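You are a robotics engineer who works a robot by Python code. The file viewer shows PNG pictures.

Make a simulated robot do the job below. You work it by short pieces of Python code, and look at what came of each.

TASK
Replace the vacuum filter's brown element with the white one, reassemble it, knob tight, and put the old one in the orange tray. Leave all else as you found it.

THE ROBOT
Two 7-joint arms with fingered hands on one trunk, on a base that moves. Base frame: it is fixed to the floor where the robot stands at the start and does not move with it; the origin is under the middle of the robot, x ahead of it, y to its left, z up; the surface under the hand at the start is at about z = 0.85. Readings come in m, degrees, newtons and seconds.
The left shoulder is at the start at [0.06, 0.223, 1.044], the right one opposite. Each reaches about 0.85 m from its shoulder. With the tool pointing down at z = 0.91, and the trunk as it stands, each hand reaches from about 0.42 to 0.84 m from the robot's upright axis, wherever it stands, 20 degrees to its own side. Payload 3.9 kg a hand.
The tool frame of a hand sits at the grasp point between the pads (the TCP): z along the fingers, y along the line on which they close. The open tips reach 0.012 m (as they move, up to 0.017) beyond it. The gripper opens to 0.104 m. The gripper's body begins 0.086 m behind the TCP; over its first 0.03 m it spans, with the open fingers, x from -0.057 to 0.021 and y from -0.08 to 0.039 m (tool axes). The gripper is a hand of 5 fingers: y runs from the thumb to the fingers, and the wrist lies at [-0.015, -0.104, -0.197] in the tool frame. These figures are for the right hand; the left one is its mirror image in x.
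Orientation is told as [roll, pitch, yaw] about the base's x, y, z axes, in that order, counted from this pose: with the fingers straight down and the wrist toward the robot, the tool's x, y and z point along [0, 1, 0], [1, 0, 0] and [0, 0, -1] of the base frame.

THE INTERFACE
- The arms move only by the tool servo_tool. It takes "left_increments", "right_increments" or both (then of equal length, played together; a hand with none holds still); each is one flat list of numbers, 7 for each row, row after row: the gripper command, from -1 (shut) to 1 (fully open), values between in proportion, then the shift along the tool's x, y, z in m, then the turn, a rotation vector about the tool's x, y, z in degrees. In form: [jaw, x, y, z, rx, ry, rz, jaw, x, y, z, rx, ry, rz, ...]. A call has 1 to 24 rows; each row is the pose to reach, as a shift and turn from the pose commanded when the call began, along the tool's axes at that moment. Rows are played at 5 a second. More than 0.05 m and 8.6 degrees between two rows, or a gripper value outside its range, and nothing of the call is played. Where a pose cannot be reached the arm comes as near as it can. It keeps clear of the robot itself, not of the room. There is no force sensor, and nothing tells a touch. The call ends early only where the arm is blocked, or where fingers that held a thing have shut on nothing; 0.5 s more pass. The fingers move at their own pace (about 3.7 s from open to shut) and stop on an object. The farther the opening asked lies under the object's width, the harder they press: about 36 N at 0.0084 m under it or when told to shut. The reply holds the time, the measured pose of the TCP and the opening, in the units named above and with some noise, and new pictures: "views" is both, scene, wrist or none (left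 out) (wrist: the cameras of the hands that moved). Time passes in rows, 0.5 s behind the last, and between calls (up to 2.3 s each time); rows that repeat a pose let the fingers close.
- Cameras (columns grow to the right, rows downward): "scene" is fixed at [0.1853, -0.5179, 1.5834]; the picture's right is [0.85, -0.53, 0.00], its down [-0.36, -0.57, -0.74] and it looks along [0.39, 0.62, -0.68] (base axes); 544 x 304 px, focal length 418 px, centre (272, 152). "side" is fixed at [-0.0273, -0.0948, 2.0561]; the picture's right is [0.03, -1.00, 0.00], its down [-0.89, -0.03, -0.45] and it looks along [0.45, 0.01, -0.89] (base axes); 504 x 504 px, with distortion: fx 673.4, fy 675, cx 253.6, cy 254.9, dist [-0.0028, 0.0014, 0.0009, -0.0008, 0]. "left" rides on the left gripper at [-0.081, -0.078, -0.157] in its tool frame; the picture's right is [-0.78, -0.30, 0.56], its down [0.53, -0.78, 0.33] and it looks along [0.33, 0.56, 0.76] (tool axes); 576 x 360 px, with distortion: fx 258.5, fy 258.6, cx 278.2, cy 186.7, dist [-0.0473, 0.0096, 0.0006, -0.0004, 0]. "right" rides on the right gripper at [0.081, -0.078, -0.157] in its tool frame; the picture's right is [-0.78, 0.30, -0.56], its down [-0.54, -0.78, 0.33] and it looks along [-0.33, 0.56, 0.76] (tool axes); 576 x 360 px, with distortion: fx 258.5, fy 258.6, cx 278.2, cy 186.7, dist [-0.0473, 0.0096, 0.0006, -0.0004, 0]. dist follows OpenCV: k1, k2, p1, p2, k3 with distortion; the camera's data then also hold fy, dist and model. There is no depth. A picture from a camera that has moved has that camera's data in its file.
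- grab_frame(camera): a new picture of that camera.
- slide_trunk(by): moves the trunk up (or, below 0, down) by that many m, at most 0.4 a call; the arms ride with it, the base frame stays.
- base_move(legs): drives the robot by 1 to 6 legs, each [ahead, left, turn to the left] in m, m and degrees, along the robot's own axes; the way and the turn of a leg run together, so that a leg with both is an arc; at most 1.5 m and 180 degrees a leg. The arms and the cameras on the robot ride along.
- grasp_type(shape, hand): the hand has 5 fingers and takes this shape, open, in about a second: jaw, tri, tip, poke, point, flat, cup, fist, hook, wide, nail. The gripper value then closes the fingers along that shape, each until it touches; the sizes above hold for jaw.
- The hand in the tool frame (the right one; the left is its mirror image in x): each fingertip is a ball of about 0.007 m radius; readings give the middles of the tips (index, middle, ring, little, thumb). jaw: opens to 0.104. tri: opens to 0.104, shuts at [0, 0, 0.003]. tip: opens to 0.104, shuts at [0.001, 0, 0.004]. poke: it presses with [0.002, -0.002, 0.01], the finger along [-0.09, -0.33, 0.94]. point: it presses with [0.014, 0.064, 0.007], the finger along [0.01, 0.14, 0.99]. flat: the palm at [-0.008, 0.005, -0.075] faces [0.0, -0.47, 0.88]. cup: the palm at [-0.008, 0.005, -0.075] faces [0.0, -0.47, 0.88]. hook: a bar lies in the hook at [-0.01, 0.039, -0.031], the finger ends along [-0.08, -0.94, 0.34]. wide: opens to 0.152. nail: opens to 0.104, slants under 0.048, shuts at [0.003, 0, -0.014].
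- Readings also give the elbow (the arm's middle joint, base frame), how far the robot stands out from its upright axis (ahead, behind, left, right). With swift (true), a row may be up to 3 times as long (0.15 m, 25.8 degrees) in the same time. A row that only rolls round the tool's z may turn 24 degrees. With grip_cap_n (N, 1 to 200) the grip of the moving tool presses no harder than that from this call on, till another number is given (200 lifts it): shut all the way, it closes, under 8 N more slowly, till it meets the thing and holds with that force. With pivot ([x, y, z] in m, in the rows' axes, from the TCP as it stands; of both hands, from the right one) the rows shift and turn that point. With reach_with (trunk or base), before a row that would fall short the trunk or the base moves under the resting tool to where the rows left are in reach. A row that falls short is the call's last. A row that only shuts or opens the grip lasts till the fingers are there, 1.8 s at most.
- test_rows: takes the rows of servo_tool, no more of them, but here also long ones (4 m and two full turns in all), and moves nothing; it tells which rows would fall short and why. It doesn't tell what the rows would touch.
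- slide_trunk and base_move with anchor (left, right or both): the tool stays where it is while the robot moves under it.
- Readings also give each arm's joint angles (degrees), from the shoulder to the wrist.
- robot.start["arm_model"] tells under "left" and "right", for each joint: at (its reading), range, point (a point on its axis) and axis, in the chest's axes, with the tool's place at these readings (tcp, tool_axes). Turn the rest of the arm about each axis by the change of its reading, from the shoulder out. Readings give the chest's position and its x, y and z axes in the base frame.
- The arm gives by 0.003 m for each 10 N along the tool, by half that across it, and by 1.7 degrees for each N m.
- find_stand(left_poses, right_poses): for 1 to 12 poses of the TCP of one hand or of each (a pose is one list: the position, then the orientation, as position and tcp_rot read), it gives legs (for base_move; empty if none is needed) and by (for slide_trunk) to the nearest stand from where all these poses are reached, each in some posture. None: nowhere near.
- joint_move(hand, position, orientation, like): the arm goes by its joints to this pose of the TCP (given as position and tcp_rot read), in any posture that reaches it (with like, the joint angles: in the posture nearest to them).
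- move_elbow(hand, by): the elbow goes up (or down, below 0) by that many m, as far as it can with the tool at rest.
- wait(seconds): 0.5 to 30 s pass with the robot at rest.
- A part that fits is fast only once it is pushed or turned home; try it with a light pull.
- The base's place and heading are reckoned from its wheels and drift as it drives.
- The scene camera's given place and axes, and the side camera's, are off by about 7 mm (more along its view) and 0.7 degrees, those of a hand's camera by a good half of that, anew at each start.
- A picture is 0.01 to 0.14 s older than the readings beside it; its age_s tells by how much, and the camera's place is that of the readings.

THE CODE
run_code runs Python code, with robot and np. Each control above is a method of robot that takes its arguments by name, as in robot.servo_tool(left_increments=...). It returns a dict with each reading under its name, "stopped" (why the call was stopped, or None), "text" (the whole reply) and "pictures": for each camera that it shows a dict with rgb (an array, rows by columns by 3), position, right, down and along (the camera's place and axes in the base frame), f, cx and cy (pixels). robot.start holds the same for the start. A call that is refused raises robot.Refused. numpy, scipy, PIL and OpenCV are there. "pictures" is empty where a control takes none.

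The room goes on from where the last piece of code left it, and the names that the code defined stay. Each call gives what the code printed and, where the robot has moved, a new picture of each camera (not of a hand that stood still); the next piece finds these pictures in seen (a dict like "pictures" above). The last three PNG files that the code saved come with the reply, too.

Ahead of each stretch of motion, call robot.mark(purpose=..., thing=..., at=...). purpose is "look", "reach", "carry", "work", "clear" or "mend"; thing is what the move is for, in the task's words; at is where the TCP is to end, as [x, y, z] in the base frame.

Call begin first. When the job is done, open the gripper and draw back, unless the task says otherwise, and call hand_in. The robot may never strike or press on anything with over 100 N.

Request:
begin()

```text
The code runs in /workdir/runs/start0.
t: 0.0
left_position: [0.5813, 0.2392, 1.086]
left_tcp_rot: [0.0, 0.1, 0.0]
left_opening: 0.104
left_shape: jaw
left_fingertips: [[-0.006, 0.0585, 0.0025], [0.0108, 0.0591, 0.0042], [0.028, 0.0608, -0.0004], [0.0427, 0.057, -0.0194], [-0.0002, -0.0584, 0.0023]]
left_joint angles: [96.5, 31.0, -33.5, 88.3, 50.7, -115.4, 30.4]
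left_elbow: [0.348, 0.3829, 1.0415]
right_position: [0.5696, -0.1721, 1.1347]
right_tcp_rot: [0.0, 0.1, 0.0]
right_opening: 0.1038
right_shape: jaw
right_fingertips: [[0.0059, 0.0582, 0.0038], [-0.0113, 0.0586, 0.0042], [-0.0285, 0.0581, 0.0005], [-0.043, 0.0565, -0.0191], [0.0001, -0.0594, 0.0022]]
right_joint angles: [117.0, 31.6, -59.5, 83.9, -109.9, 106.6, -135.3]
right_elbow: [0.3304, -0.3783, 1.1342]
trunk travel left (down, up): [-0.169, 0.223]
robot x, y, heading: [-0.0023, -0.0004, -0.1]
stands out: [0.658, 0.425, 0.462, 0.46]
chest position: [0.0245, 0.0005, 1.05]
chest axes: [[0.9839, 0.0, -0.1786], [0.0, 1.0, -0.0002], [0.1786, 0.0002, 0.9839]]
at 0 s; pictures: scene, right, left, side
```

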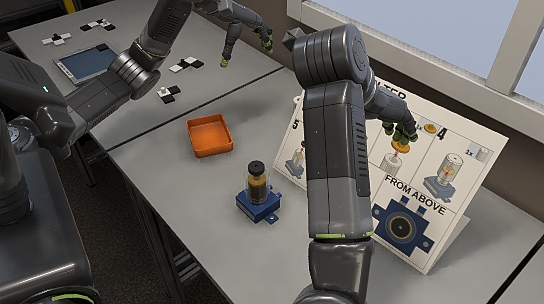

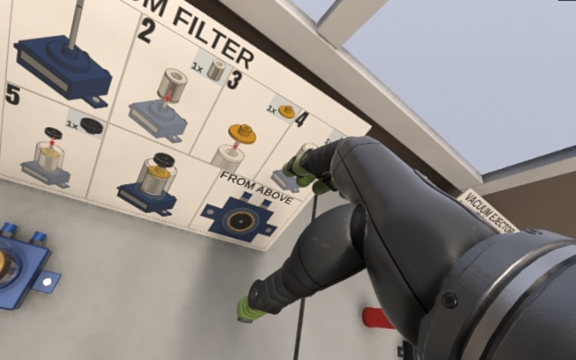

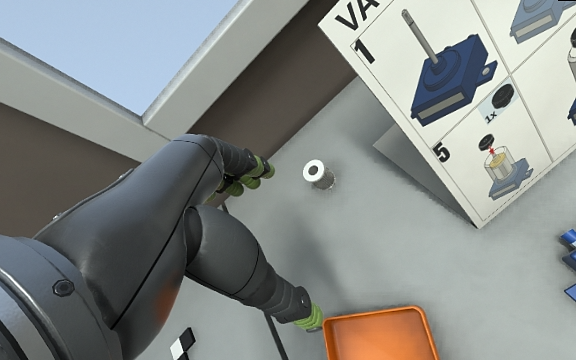

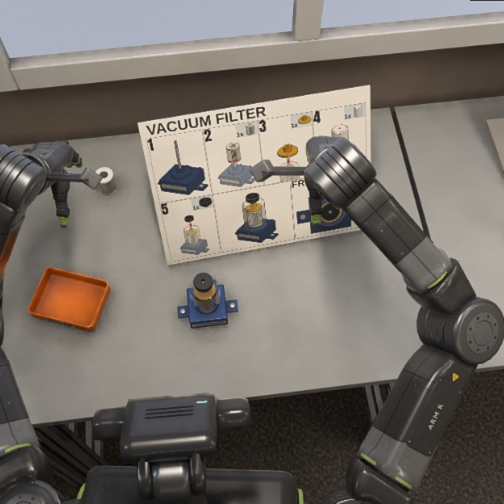

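```python
from PIL import Image
import cv2, json
S=robot.start
print(S.keys())
for k,p in S['pictures'].items():
    print(k,{a:(b if a!='rgb' else b.shape) for a,b in p.items()})
print(json.dumps(S['arm_model'],default=str))
def crop(p,x0,y0,x1,y1,s,name):
    rgb=p['rgb'] if isinstance(p,dict) else p
    im=Image.fromarray(rgb[y0:y1,x0:x1].astype(np.uint8)).resize(((x1-x0)*s,(y1-y0)*s),Image.BICUBIC); im.save(name); return im
P=S['pictures']
crop(P['scene'],210,140,310,240,9,'a.png')
crop(P['side'],130,80,380,340,4,'b.png')
crop(P['right'],0,0,380,330,3,'c.png')
```

```text
dict_keys(['stopped', 'text', 't', 'left_position', 'left_tcp_rot', 'left_opening', 'left_shape', 'left_fingertips', 'left_joint angles', 'left_elbow', 'right_position', 'right_tcp_rot', 'right_opening', 'right_shape', 'right_fingertips', 'right_joint angles', 'right_elbow', 'trunk travel left (down, up)', 'robot x, y, heading', 'stands out', 'chest position', 'chest axes', 'pictures', 'arm_model'])
scene {'position': array([ 0.1853, -0.5179,  1.5834]), 'right': array([ 0.8457, -0.5336,  0.    ]), 'down': array([-0.3613, -0.5726, -0.7359]), 'along': array([ 0.3927,  0.6224, -0.6771]), 'f': 417.6, 'cx': 272.0, 'cy': 152.0, 'age_s': 0.036, 'rgb': (304, 544, 3)}
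right {'position': array([ 0.4905, -0.0928,  1.2914]), 'right': array([ 0.2958, -0.7766,  0.5562]), 'down': array([-0.7787, -0.5333, -0.3304]), 'along': array([ 0.5533, -0.3353, -0.7626]), 'f': 258.5, 'cx': 278.2, 'cy': 186.7, 'fy': 258.6, 'dist': array([-0.0473,  0.0096,  0.0006, -0.0004,  0.    ]), 'model': 'radial', 'age_s': 0.023, 'rgb': (360, 576, 3)}
left {'position': array([0.503 , 0.1589, 1.2436]), 'right': array([-0.2951, -0.7764, -0.557 ]), 'down': array([-0.7778,  0.5338, -0.3318]), 'along': array([ 0.5549,  0.3352, -0.7614]), 'f': 258.5, 'cx': 278.2, 'cy': 186.7, 'fy': 258.6, 'dist': array([-0.0473,  0.0096,  0.0006, -0.0004,  0.    ]), 'model': 'radial', 'age_s': 0.046, 'rgb': (360, 576, 3)}
side {'position': array([-0.0273, -0.0948,  2.0561]), 'right': array([ 0.0296, -0.9996,  0.    ]), 'down': array([-0.8936, -0.0264, -0.4481]), 'along': array([ 0.4479,  0.0132, -0.894 ]), 'f': 673.4, 'cx': 253.6, 'cy': 254.9, 'fy': 675.0, 'dist': array([-0.0028,  0.0014,  0.0009, -0.0008,  0.    ]), 'model': 'radial', 'age_s': 0.031, 'rgb': (504, 504, 3)}
{"left": {"at": [96.48, 31.03, -33.5, 88.27, 50.66, -115.42, 30.42], "range": [[-66.0, 170.0], [-23.0, 147.0], [-147.0, 147.0], [2.0, 144.0], [-164.0, 164.0], [-115.0, 115.0], [-172.0, 172.0]], "point": [[0.037, 0.1533, 0.0003], [0.037, 0.2229, 0.0003], [0.1207, 0.2735, 0.01], [0.3196, 0.3823, 0.05], [0.357, 0.3486, 0.135], [0.4005, 0.2546, 0.3126], [0.441, 0.2546, 0.2754]], "axis": [[0.0, -1.0, -0.0002], [-0.1155, -0.0002, 0.9933], [-0.8511, -0.5155, -0.0991], [0.4908, -0.7145, -0.4986], [-0.2118, 0.4573, -0.8637], [-0.3424, -0.8625, -0.3727], [-0.7359, -0.0004, 0.6771]], "slides": [false, false, false, false, false, false, false], "tcp": [0.5388, 0.2397, 0.1374], "tool_axes": [[-0.0005, 1.0, 0.0001], [0.9836, 0.0005,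 0.1802], [0.1802, 0.0002, -0.9836]]}, "right": {"at": [117.0, 31.63, -59.54, 83.92, -109.93, 106.64, -135.28], "range": [[-66.0, 170.0], [-23.0, 147.0], [-147.0, 147.0], [2.0, 144.0], [-164.0, 164.0], [-115.0, 115.0], [-172.0, 172.0]], "point": [[0.037, -0.1537, 0.0002], [0.037, -0.2232, 0.0002], [0.1115, -0.2748, 0.0384], [0.2886, -0.3804, 0.1406], [0.3276, -0.3271, 0.2142], [0.379, -0.1885, 0.3571], [0.4195, -0.1885, 0.3199]], "axis": [[0.0, -1.0, -0.0002], [0.4564, 0.0002, -0.8898], [0.7576, -0.5245, 0.3885], [-0.6299, -0.4317, 0.6456], [0.2502, 0.6742, 0.6949], [-0.4766, 0.7105, -0.5178], [0.7359, 0.0001, -0.6771]], "slides": [false, false, false, false, false, false, false], "tcp": [0.5173, -0.1735, 0.1819], "tool_axes": [[-0.0001, 1.0, 0.0001], [0.9836, 0.0001, 0.1802], [0.1802, 0.0001, -0.9836]]}}
at 0 s; pictures: a.png, b.png, c.png
```

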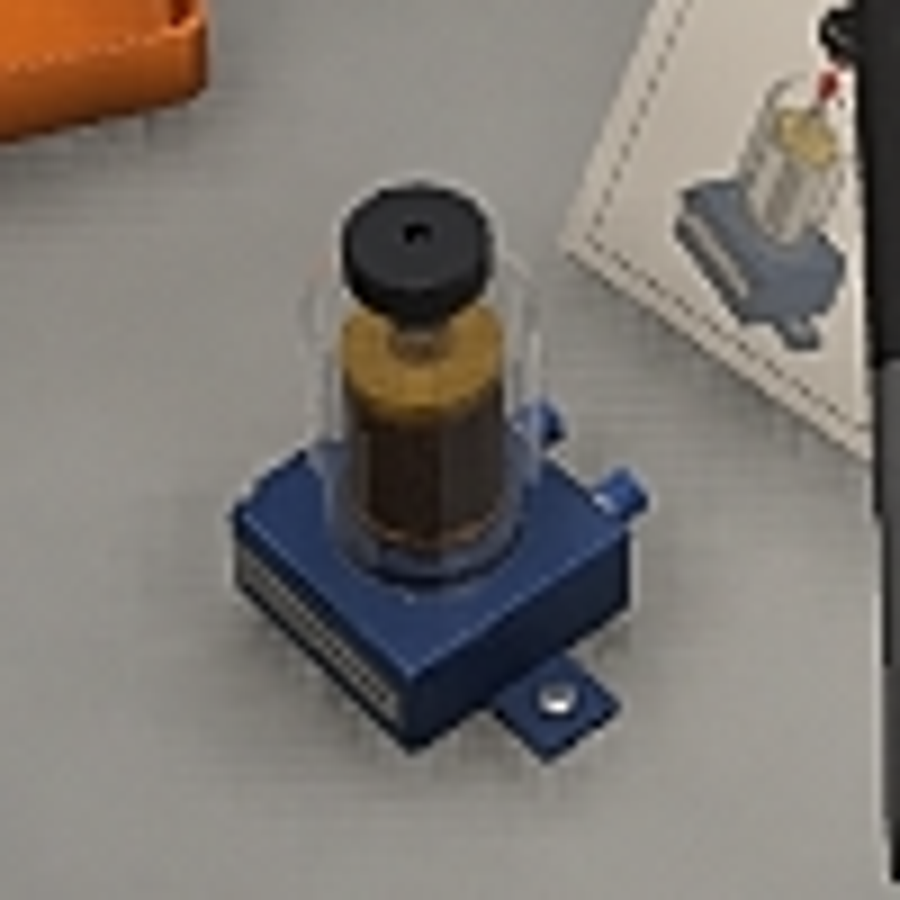

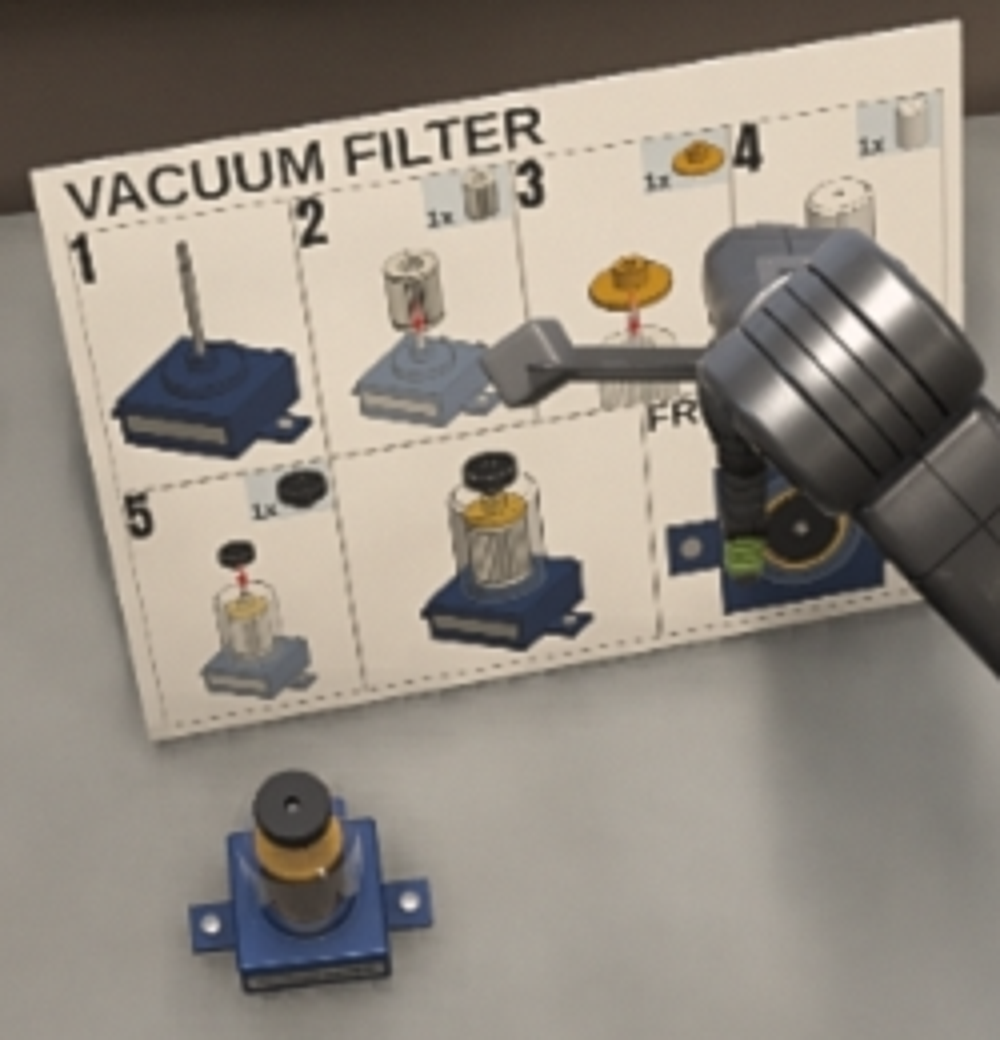

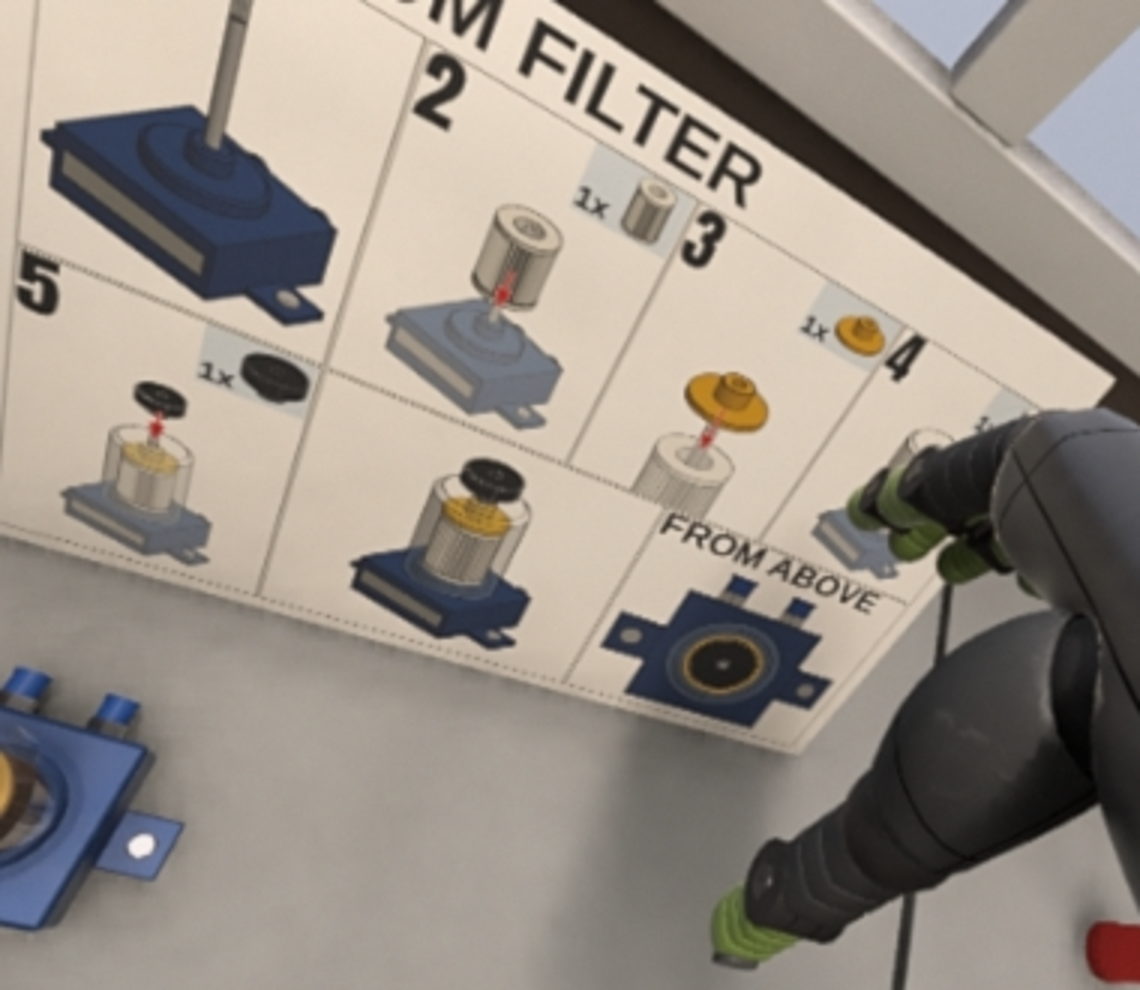

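```python
from scipy.spatial.transform import Rotation as Rot
from scipy.optimize import least_squares
def KD(p):
    K=np.array([[p['f'],0,p['cx']],[0,p.get('fy',p['f']),p['cy']],[0,0,1.]]); d=np.array(p.get('dist',np.zeros(5)),float); return K,d
def CR(p): 
    M=np.array([p['right'],p['down'],p['along']],float); U,_,V=np.linalg.svd(M); return U@V
def ray(p,u,v):
    K,d=KD(p); x=cv2.undistortPoints(np.array([[[u,v]]],float),K,d)[0,0]
    r=CR(p).T@np.array([x[0],x[1],1]); return np.array(p['position'],float),r/np.linalg.norm(r)
def proj(p,X):
    K,d=KD(p); X=np.atleast_2d(np.array(X,float)); Y=(X-p['position'])@CR(p).T
    return cv2.projectPoints(Y,np.zeros(3),np.zeros(3),K,d)[0][:,0]
def onz(p,u,v,z):
    o,r=ray(p,u,v); return o+r*(z-o[2])/r[2]
def tri(obs):
    A=np.zeros((3,3));b=np.zeros(3);L=[]
    for p,u,v in obs:
        o,r=ray(p,u,v);M=np.eye(3)-np.outer(r,r);A+=M;b+=M@o;L.append((o,M))
    X=np.linalg.solve(A,b); return X,[round(float(np.linalg.norm(M@(X-o))),4) for o,M in L]
def avg(cam,n=6):
    L=[robot.grab_frame(camera=cam)['pictures'][cam] for i in range(n)]
    p=dict(L[0]); p['rgb']=np.mean([l['rgb'].astype(float) for l in L],0)
    for k in ['position','right','down','along']: p[k]=np.mean([l[k] for l in L],0)
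    return p
A0={c:avg(c,8) for c in ['scene','side','left','right']}
def crop(p,x0,y0,x1,y1,s,name,gam=1.0,pts=None,grid=True):
    rgb=p['rgb'] if isinstance(p,dict) else p
    a=np.clip(rgb[y0:y1,x0:x1].astype(np.float32),0,255)
    a=cv2.resize(a,None,fx=s,fy=s,interpolation=cv2.INTER_CUBIC)
    a=(255*(np.clip(a,0,255)/255)**gam).astype(np.uint8).copy()
    if grid:
        st=10 if s>=5 else 20
        for x in range((x0//st+1)*st,x1,st):
            X=int((x-x0+.5)*s); cv2.line(a,(X,0),(X,8),(255,0,0),1); cv2.putText(a,str(x),(X-12,20),0,.4,(255,0,0),1)
        for y in range((y0//st+1)*st,y1,st):
            Y=int((y-y0+.5)*s); cv2.line(a,(0,Y),(8,Y),(255,0,0),1); cv2.putText(a,str(y),(10,Y+4),0,.4,(255,0,0),1)
    if pts is not None:
        for u,v in pts: cv2.circle(a,(int(round((u-x0+.5)*s-.5)),int(round((v-y0+.5)*s-.5))),1,(0,255,0),-1)
    Image.fromarray(a).save(name)
crop(A0['scene'],225,150,295,235,12,'a.png',.75)
crop(A0['side'],170,262,245,337,13,'b.png',.75)
crop(A0['left'],280,130,360,210,11,'c.png')
```

```text
at 0 s; pictures: a.png, b.png, c.png
```

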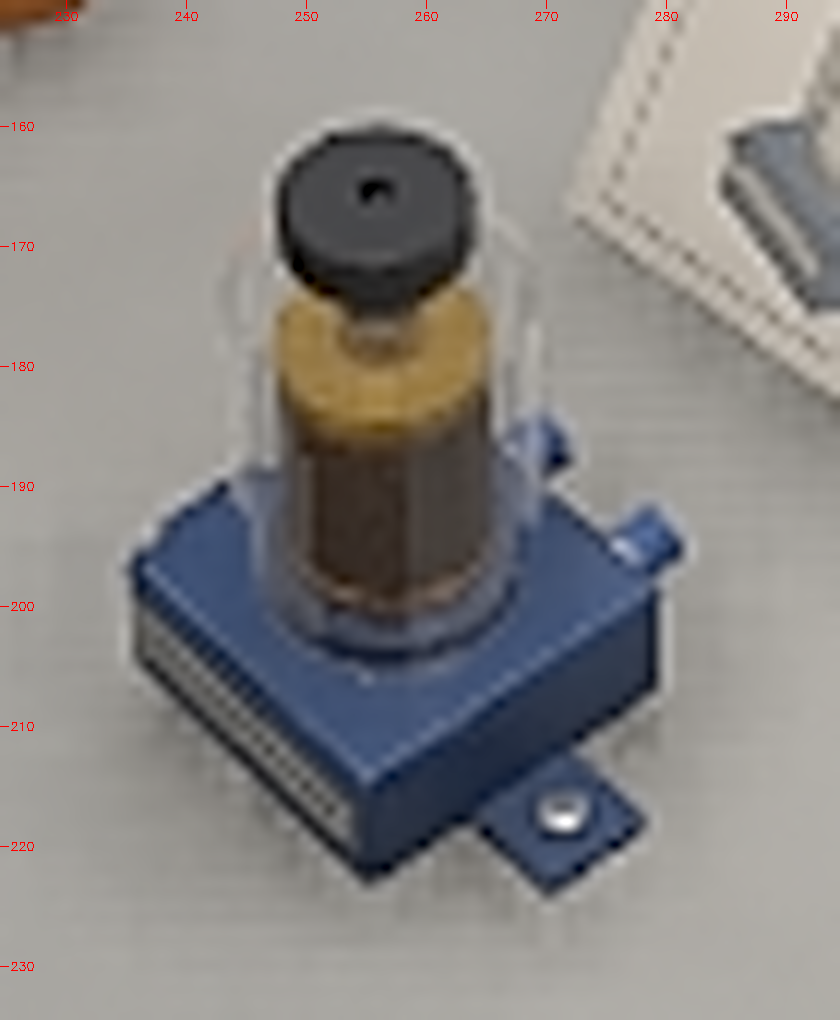

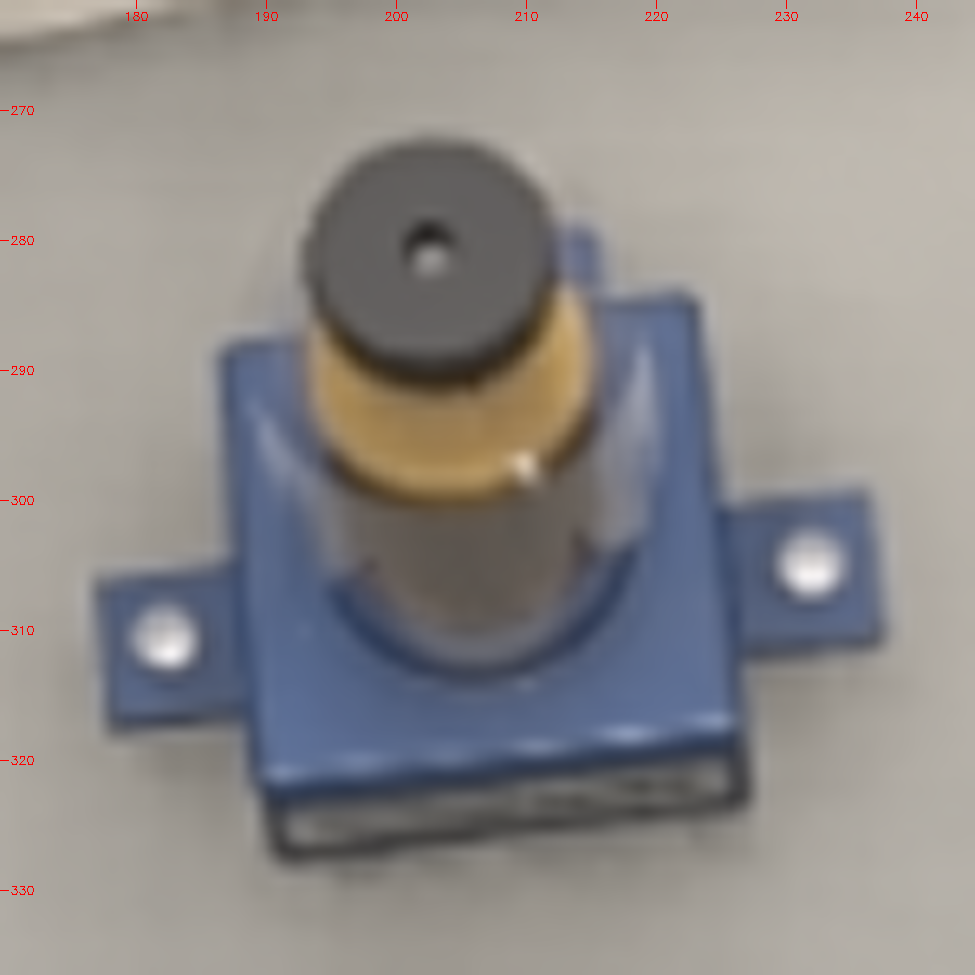

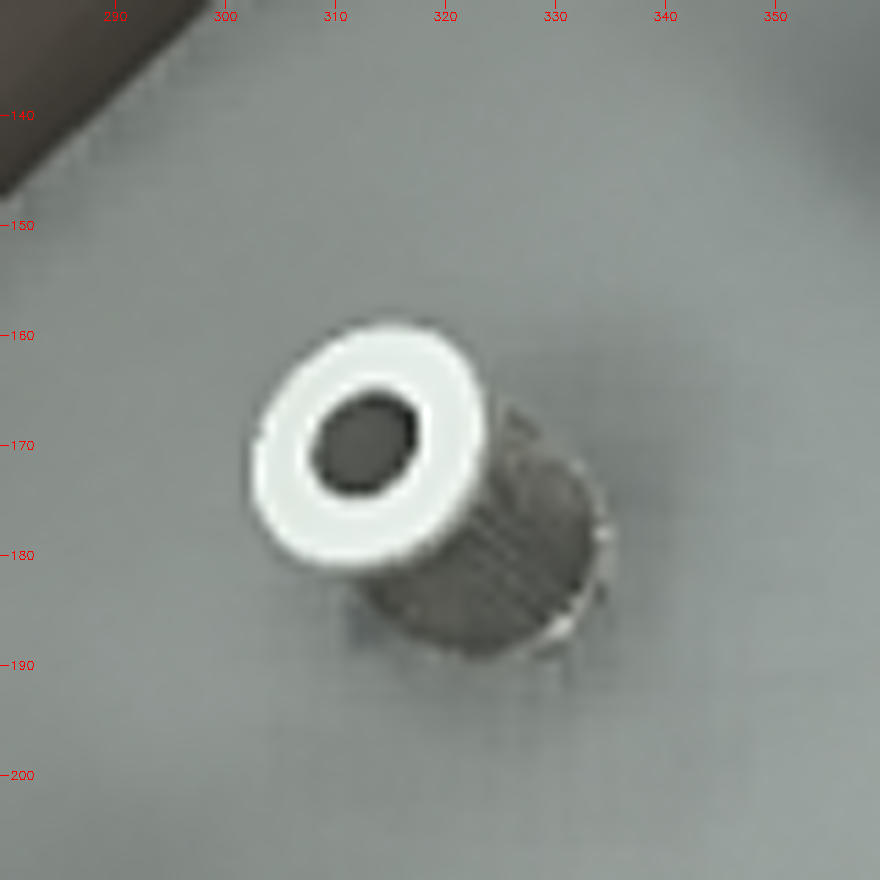

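```python
crop(A0['right'],0,210,90,320,9,'a.png',.8)
crop(A0['side'],10,150,190,340,5,'b.png',.8)
crop(A0['left'],300,180,576,360,4,'c.png')
```

```text
at 0 s; pictures: a.png, b.png, c.png
```

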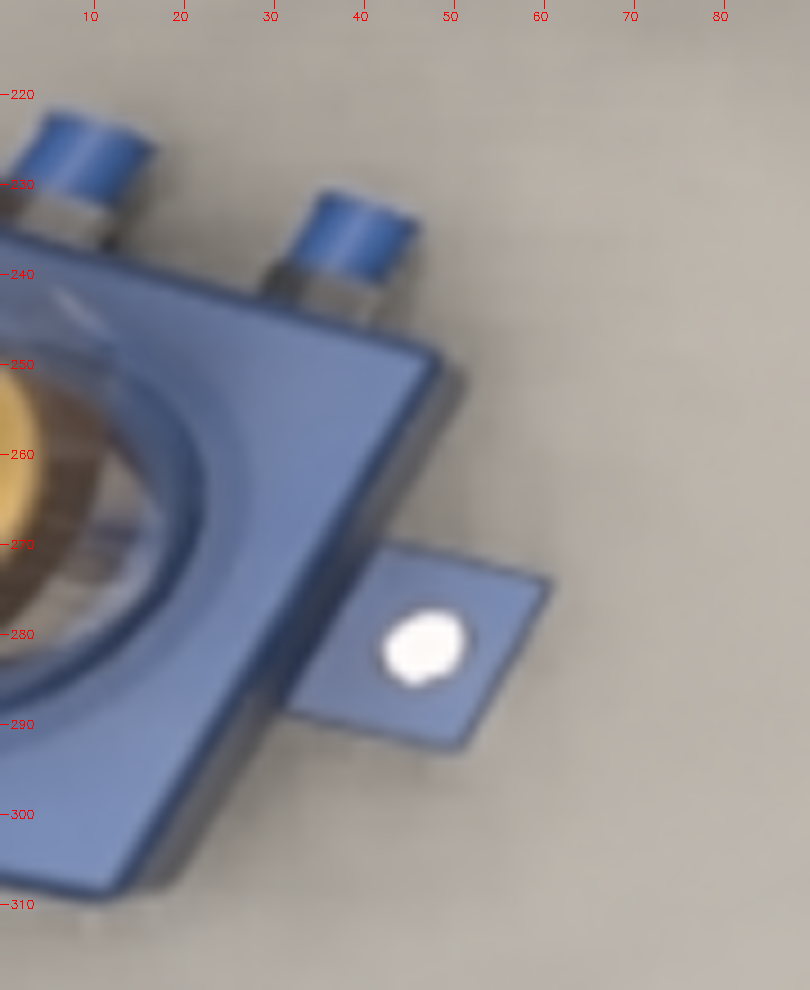

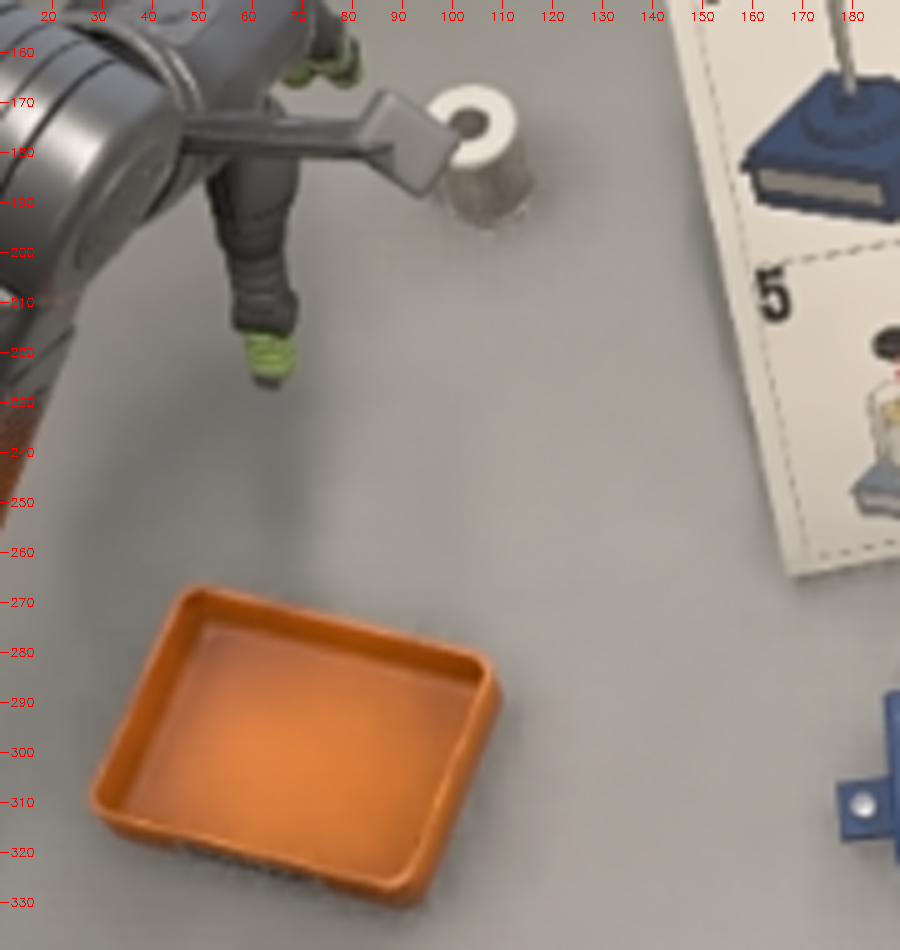

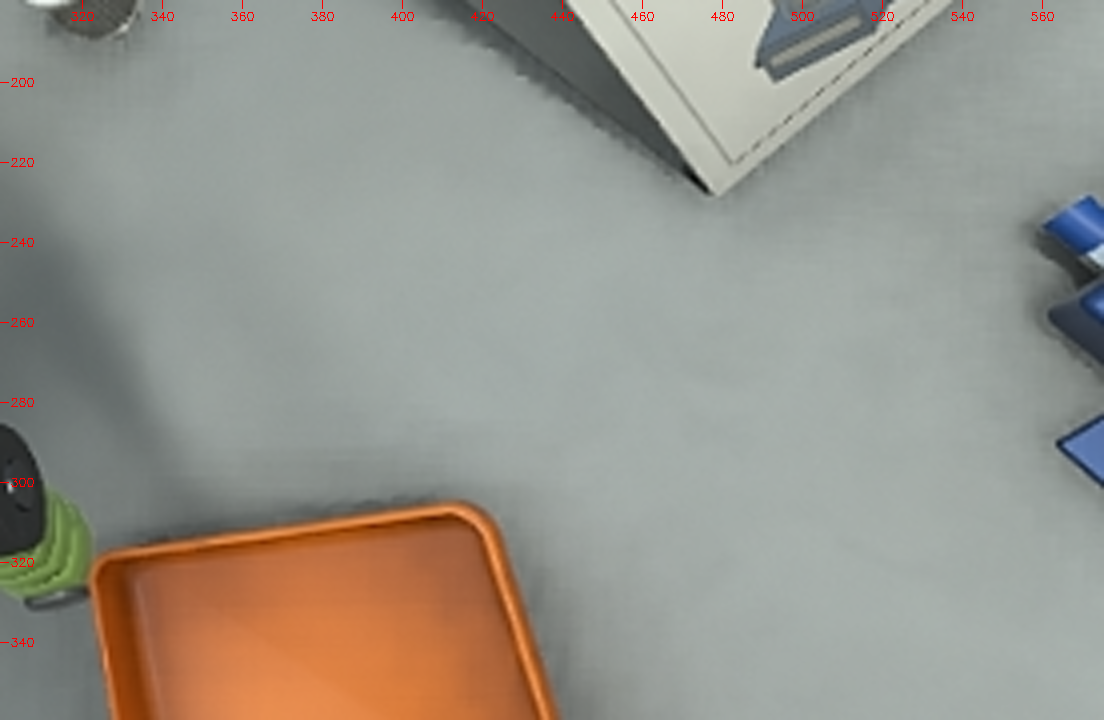

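```python
crop(A0['scene'],160,40,520,304,3,'a.png',.8)
crop(A0['side'],0,0,504,504,2,'b.png',.8)
crop(A0['left'],300,0,576,240,4,'c.png')
```

```text
at 0 s; pictures: a.png, b.png, c.png
```

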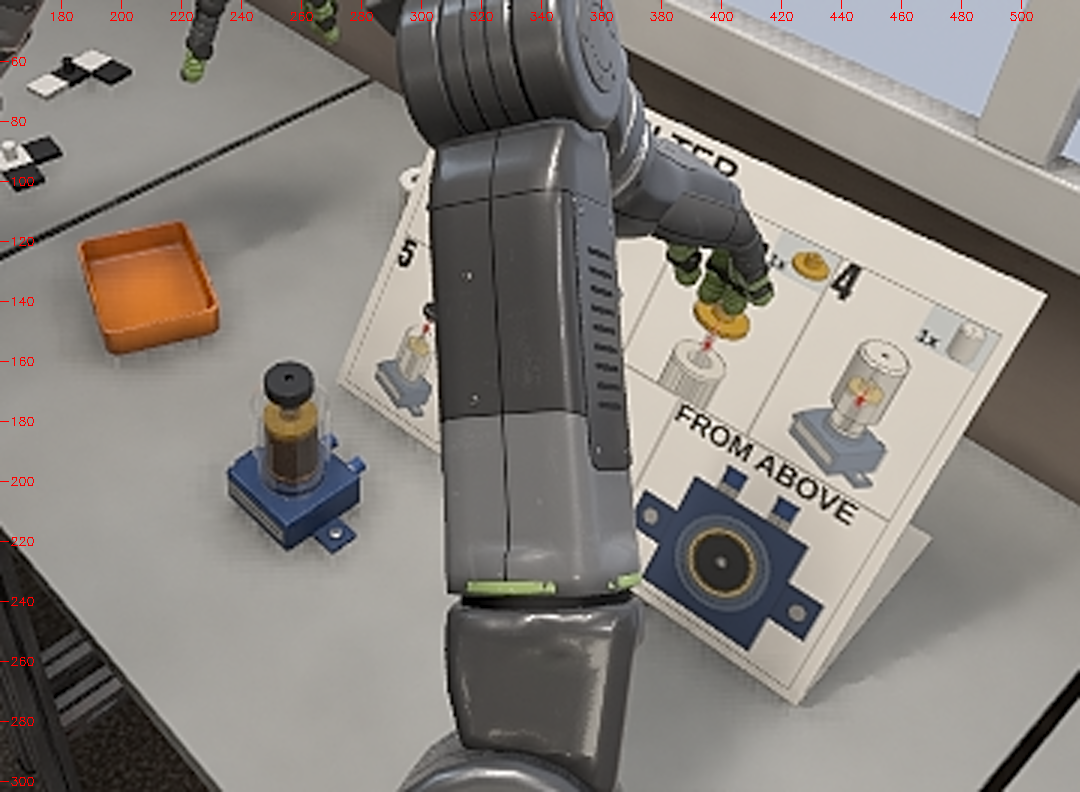

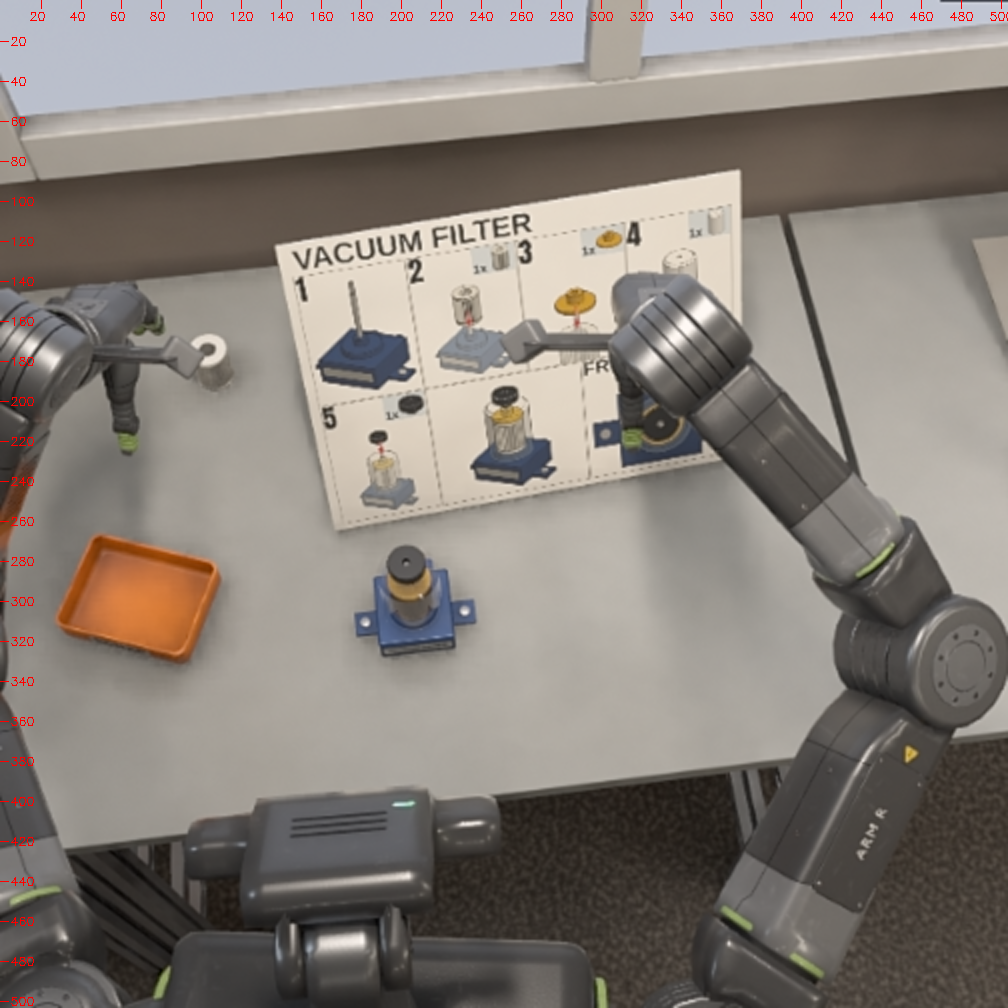

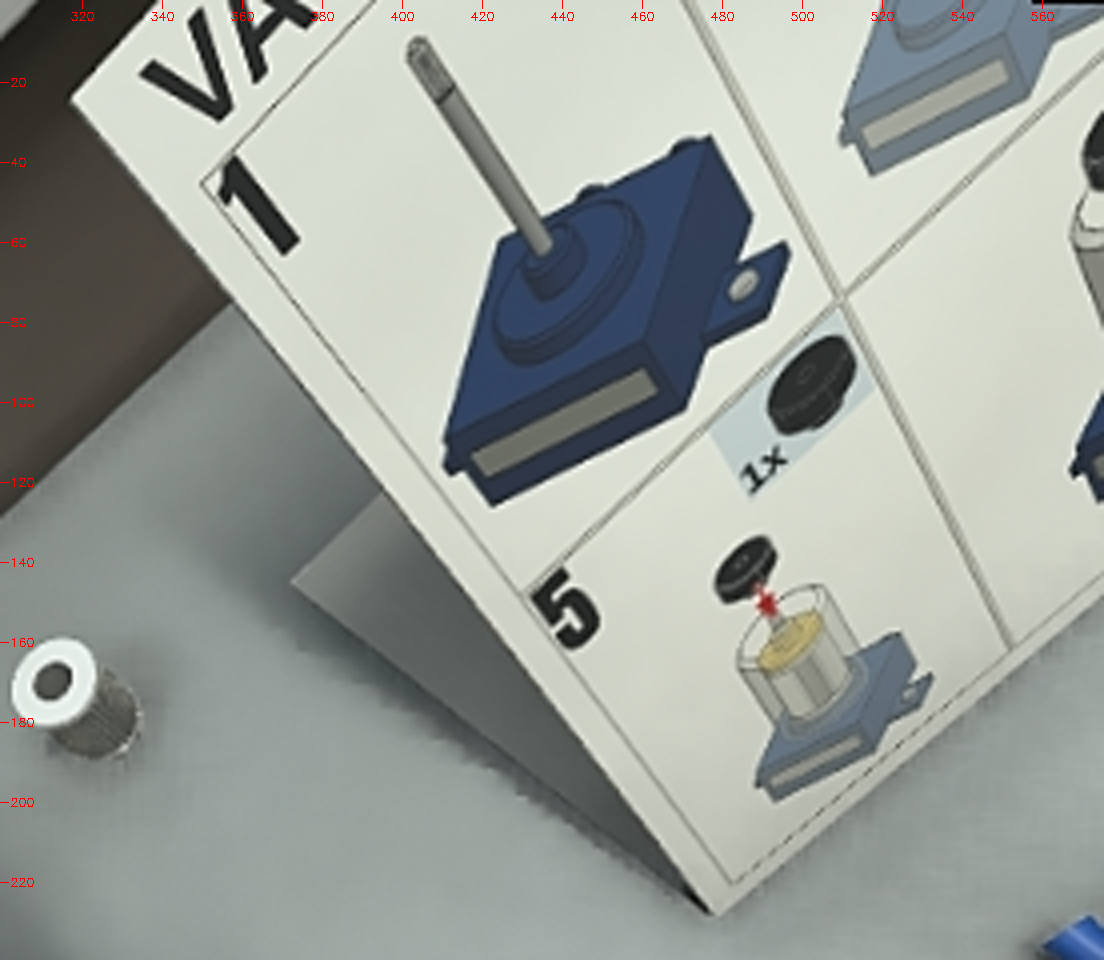

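```python
R0=np.array([[0,1,0],[1,0,0],[0,0,-1.]]).T
def Rof(rpy): return Rot.from_euler('xyz',rpy,degrees=True).as_matrix()@R0
def rpyof(R): return Rot.from_matrix(R@R0.T).as_euler('xyz',degrees=True)
for c in A0: A0[c]['cam']=c
sc,sd,lf,rt=[A0[c] for c in ['scene','side','left','right']]
OBS={
'knob':[(sc,255.8,165.6),(sd,202.6,280.6)],
'boltR':[(sc,271.4,216.8),(sd,231.9,305.0),(rt,46.7,281.4)],
'bNR':[(sc,255.5,214.9),(sd,226.8,318),(rt,12.3,309.8)],
'bFR':[(sc,279.5,198),(sd,223.1,284),(rt,48.9,248.6)],
'bNL':[(sc,235.5,197),(sd,189.3,322.3)],
'tRN':[(sc,270.2,223.5),(sd,237.7,310.9),(rt,50.8,293.2)],
'tRF':[(sc,278.5,217.7),(sd,236.3,299.2),(rt,61.2,273.9)],
'tLF':[(sd,176.8,306),(lf,563.5,290.3)],
'BL':[(sd,167.1,264.9),(lf,479,228.3),(sc,272.2,166.5)],
'TL':[(sd,137.5,122.5),(lf,317,24)],
'TR':[(sd,369.5,85),(sc,508.5,137.8),(rt,371.2,126.2)],
'BR':[(sc,425.2,274.8),(rt,265.2,251.5)],
'white':[(sd,103.5,174.3),(lf,312.7,169.8)],
}
def corr(p,e):
    q=dict(p); M=CR(p); M2=Rot.from_rotvec(e[3:]).as_matrix()@M
    q['position']=p['position']+M.T@e[:3]; q['right'],q['down'],q['along']=M2; return q
CAMS=['scene','side','left','right']
SIG={'scene':[.005,.005,.008]+[np.radians(.5)]*3,'side':[.005,.005,.008]+[np.radians(.5)]*3,'left':[.003,.003,.004]+[np.radians(.3)]*3,'right':[.003,.003,.004]+[np.radians(.3)]*3}
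def bundle(OBS,KNOWN=[],ZP={},verbose=True):
    names=list(OBS); X0=np.concatenate([np.zeros(24)]+[tri(OBS[n])[0] for n in names])
    def f(x):
        E={c:x[6*i:6*i+6] for i,c in enumerate(CAMS)}; r=[E[c]/SIG[c] for c in CAMS]
        for i,n in enumerate(names):
            X=x[24+3*i:27+3*i]
            for p,u,v in OBS[n]: r.append((proj(corr(p,E[p['cam']]),X)[0]-[u,v])/.6)
            if n in ZP: r.append([(X[2]-ZP[n][0])/ZP[n][1]])
        for p,u,v,X,s in KNOWN: r.append((proj(corr(p,E[p['cam']]),X)[0]-[u,v])/s)
        return np.concatenate(r)
    s=least_squares(f,X0,x_scale=.01); x=s.x; C=np.linalg.inv(s.jac.T@s.jac); sg=np.sqrt(np.diag(C))
    E={c:x[6*i:6*i+6] for i,c in enumerate(CAMS)}; PT={n:x[24+3*i:27+3*i] for i,n in enumerate(names)}
    if verbose:
        print('cost',s.cost,len(s.fun))
        for c in CAMS: print(c,np.round(E[c][:3]*1000,1),np.round(np.degrees(E[c][3:]),2))
        for i,n in enumerate(names): print(n,PT[n].round(4),(sg[24+3*i:27+3*i]*1000).round(1),[np.round(proj(corr(p,E[p['cam']]),PT[n])[0]-[u,v],1).tolist() for p,u,v in OBS[n]])
    return E,PT
def tipw(S,h,i): return np.array(S[h+'_position'])+Rof(S[h+'_tcp_rot'])@np.array(S[h+'_fingertips'][i])
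KN=[(sc,223.8,63,tipw(S,'left',4),2),(sd,63.5,221.5,tipw(S,'left',4),2),(sd,315.5,219,tipw(S,'right',4),2)]
for k in KN: print(proj(k[0],k[3]),k[1:3])
print(proj(lf,tipw(S,'left',4)),proj(rt,tipw(S,'right',4)))
E,PT=bundle(OBS,KN)
```

```text
[[219.51675679  68.77020074]] (223.8, 63)
[[ 62.70273933 215.89758124]] (63.5, 221.5)
[[312.38917881 214.0807214 ]] (315.5, 219)
[[311.70516579 315.38684498]] [[244.34421825 314.74826744]]
cost 4.92692999911322 96
scene [-1.4  3.3 -1.5] [ 0.55  0.41 -0.05]
side [-0.9 -0.   3.5] [-0.52  0.13 -0.17]
left [ 0.9 -0.2  2.4] [0.01 0.01 0.  ]
right [-1.   1.3 -4.1] [0.08 0.13 0.15]
knob [0.4728 0.0137 0.9753] [2.5 2.1 4.6] [[0.1, -0.1], [-0.0, 0.2]]
boltR [ 0.4799 -0.0336  0.8525] [2.4 2.  5.1] [[0.0, 0.0], [-0.1, -0.1], [0.0, 0.0]]
bNR [ 0.4435 -0.0268  0.8763] [2.2 2.  4.8] [[-0.3, 0.1], [0.2, -0.1], [-0.0, -0.1]]
bFR [ 0.5126 -0.0159  0.8774] [2.5 2.  5.1] [[0.2, 0.1], [-0.2, -0.1], [-0.0, 0.1]]
bNL [0.4341 0.0436 0.8717] [2.6 2.4 5.6] [[0.2, -0.2], [0.0, 0.2]]
tRN [ 0.4697 -0.0453  0.8485] [2.3 2.  5.1] [[0.1, 0.1], [0.0, -0.1], [-0.1, 0.0]]
tRF [ 0.4936 -0.0414  0.8487] [2.4 2.  5.2] [[0.1, -0.1], [-0.1, 0.1], [0.0, 0.1]]
tLF [0.4751 0.0726 0.8517] [2.4 2.1 5.2] [[-0.1, 0.1], [0.0, -0.0]]
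BL [0.5631 0.0982 0.8519] [2.6 2.2 4.8] [[0.3, -0.2], [-0.1, 0.0], [-0.4, 0.0]]
TL [0.7107 0.133  1.1116] [4.5 2.1 4.4] [[-0.1, -0.1], [0.0, 0.0]]
TR [ 0.8074 -0.2772  1.1094] [4.5 2.6 4.1] [[0.0, 0.1], [0.0, -0.0], [-0.0, -0.1]]
BR [ 0.6611 -0.3108  0.8469] [3.5 2.9 5.6] [[-0.1, 0.0], [0.1, -0.1]]
white [0.7657 0.2497 0.8651] [30.7 12.3 45. ] [[-0.1, -0.1], [0.1, 0.1]]
at 0 s; pictures: none, as the robot has not moved
```

```python
def rect(p,a0,a1,b0,b1,res):
    o=PT['TL'];ex=PT['TR']-PT['TL'];ey=PT['BL']-PT['TL'];W=np.linalg.norm(ex);H=np.linalg.norm(ey)
    a,b=np.meshgrid(np.arange(a0*W,a1*W,res)/W,np.arange(b0*H,b1*H,res)/H)
    X=o+a[...,None]*ex+b[...,None]*ey
    uv=proj(corr(p,E[p['cam']]),X.reshape(-1,3)).reshape(a.shape+(2,)).astype(np.float32)
    return np.clip(cv2.remap(p['rgb'].astype(np.float32),uv[...,0],uv[...,1],cv2.INTER_CUBIC),0,255)
def sv(a,n,g=1): Image.fromarray((255*(np.clip(a,0,255)/255)**g).astype(np.uint8)).save(n)
sv(rect(lf,0,.3,.12,.7,.00016),'a.png',.65)
sv(rect(rt,.25,.8,.12,1,.00025),'b.png',.8)
sv(rect(sc,.6,1,.12,1,.00025),'c.png',.8)
for c in ['left','side']:
    q=corr(A0[c],E[c]); u,v=(312.7,169.8) if c=='left' else (103.5,174.3)
    print([onz(q,u,v,z).round(4) for z in (.89,.9,.91)])
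```

```text
[array([0.7486, 0.2438, 0.89  ]), array([0.7416, 0.2414, 0.9   ]), array([0.7347, 0.239 , 0.91  ])]
[array([0.7488, 0.2424, 0.89  ]), array([0.7422, 0.2395, 0.9   ]), array([0.7355, 0.2366, 0.91  ])]
at 0 s; pictures: a.png, b.png, c.png
```

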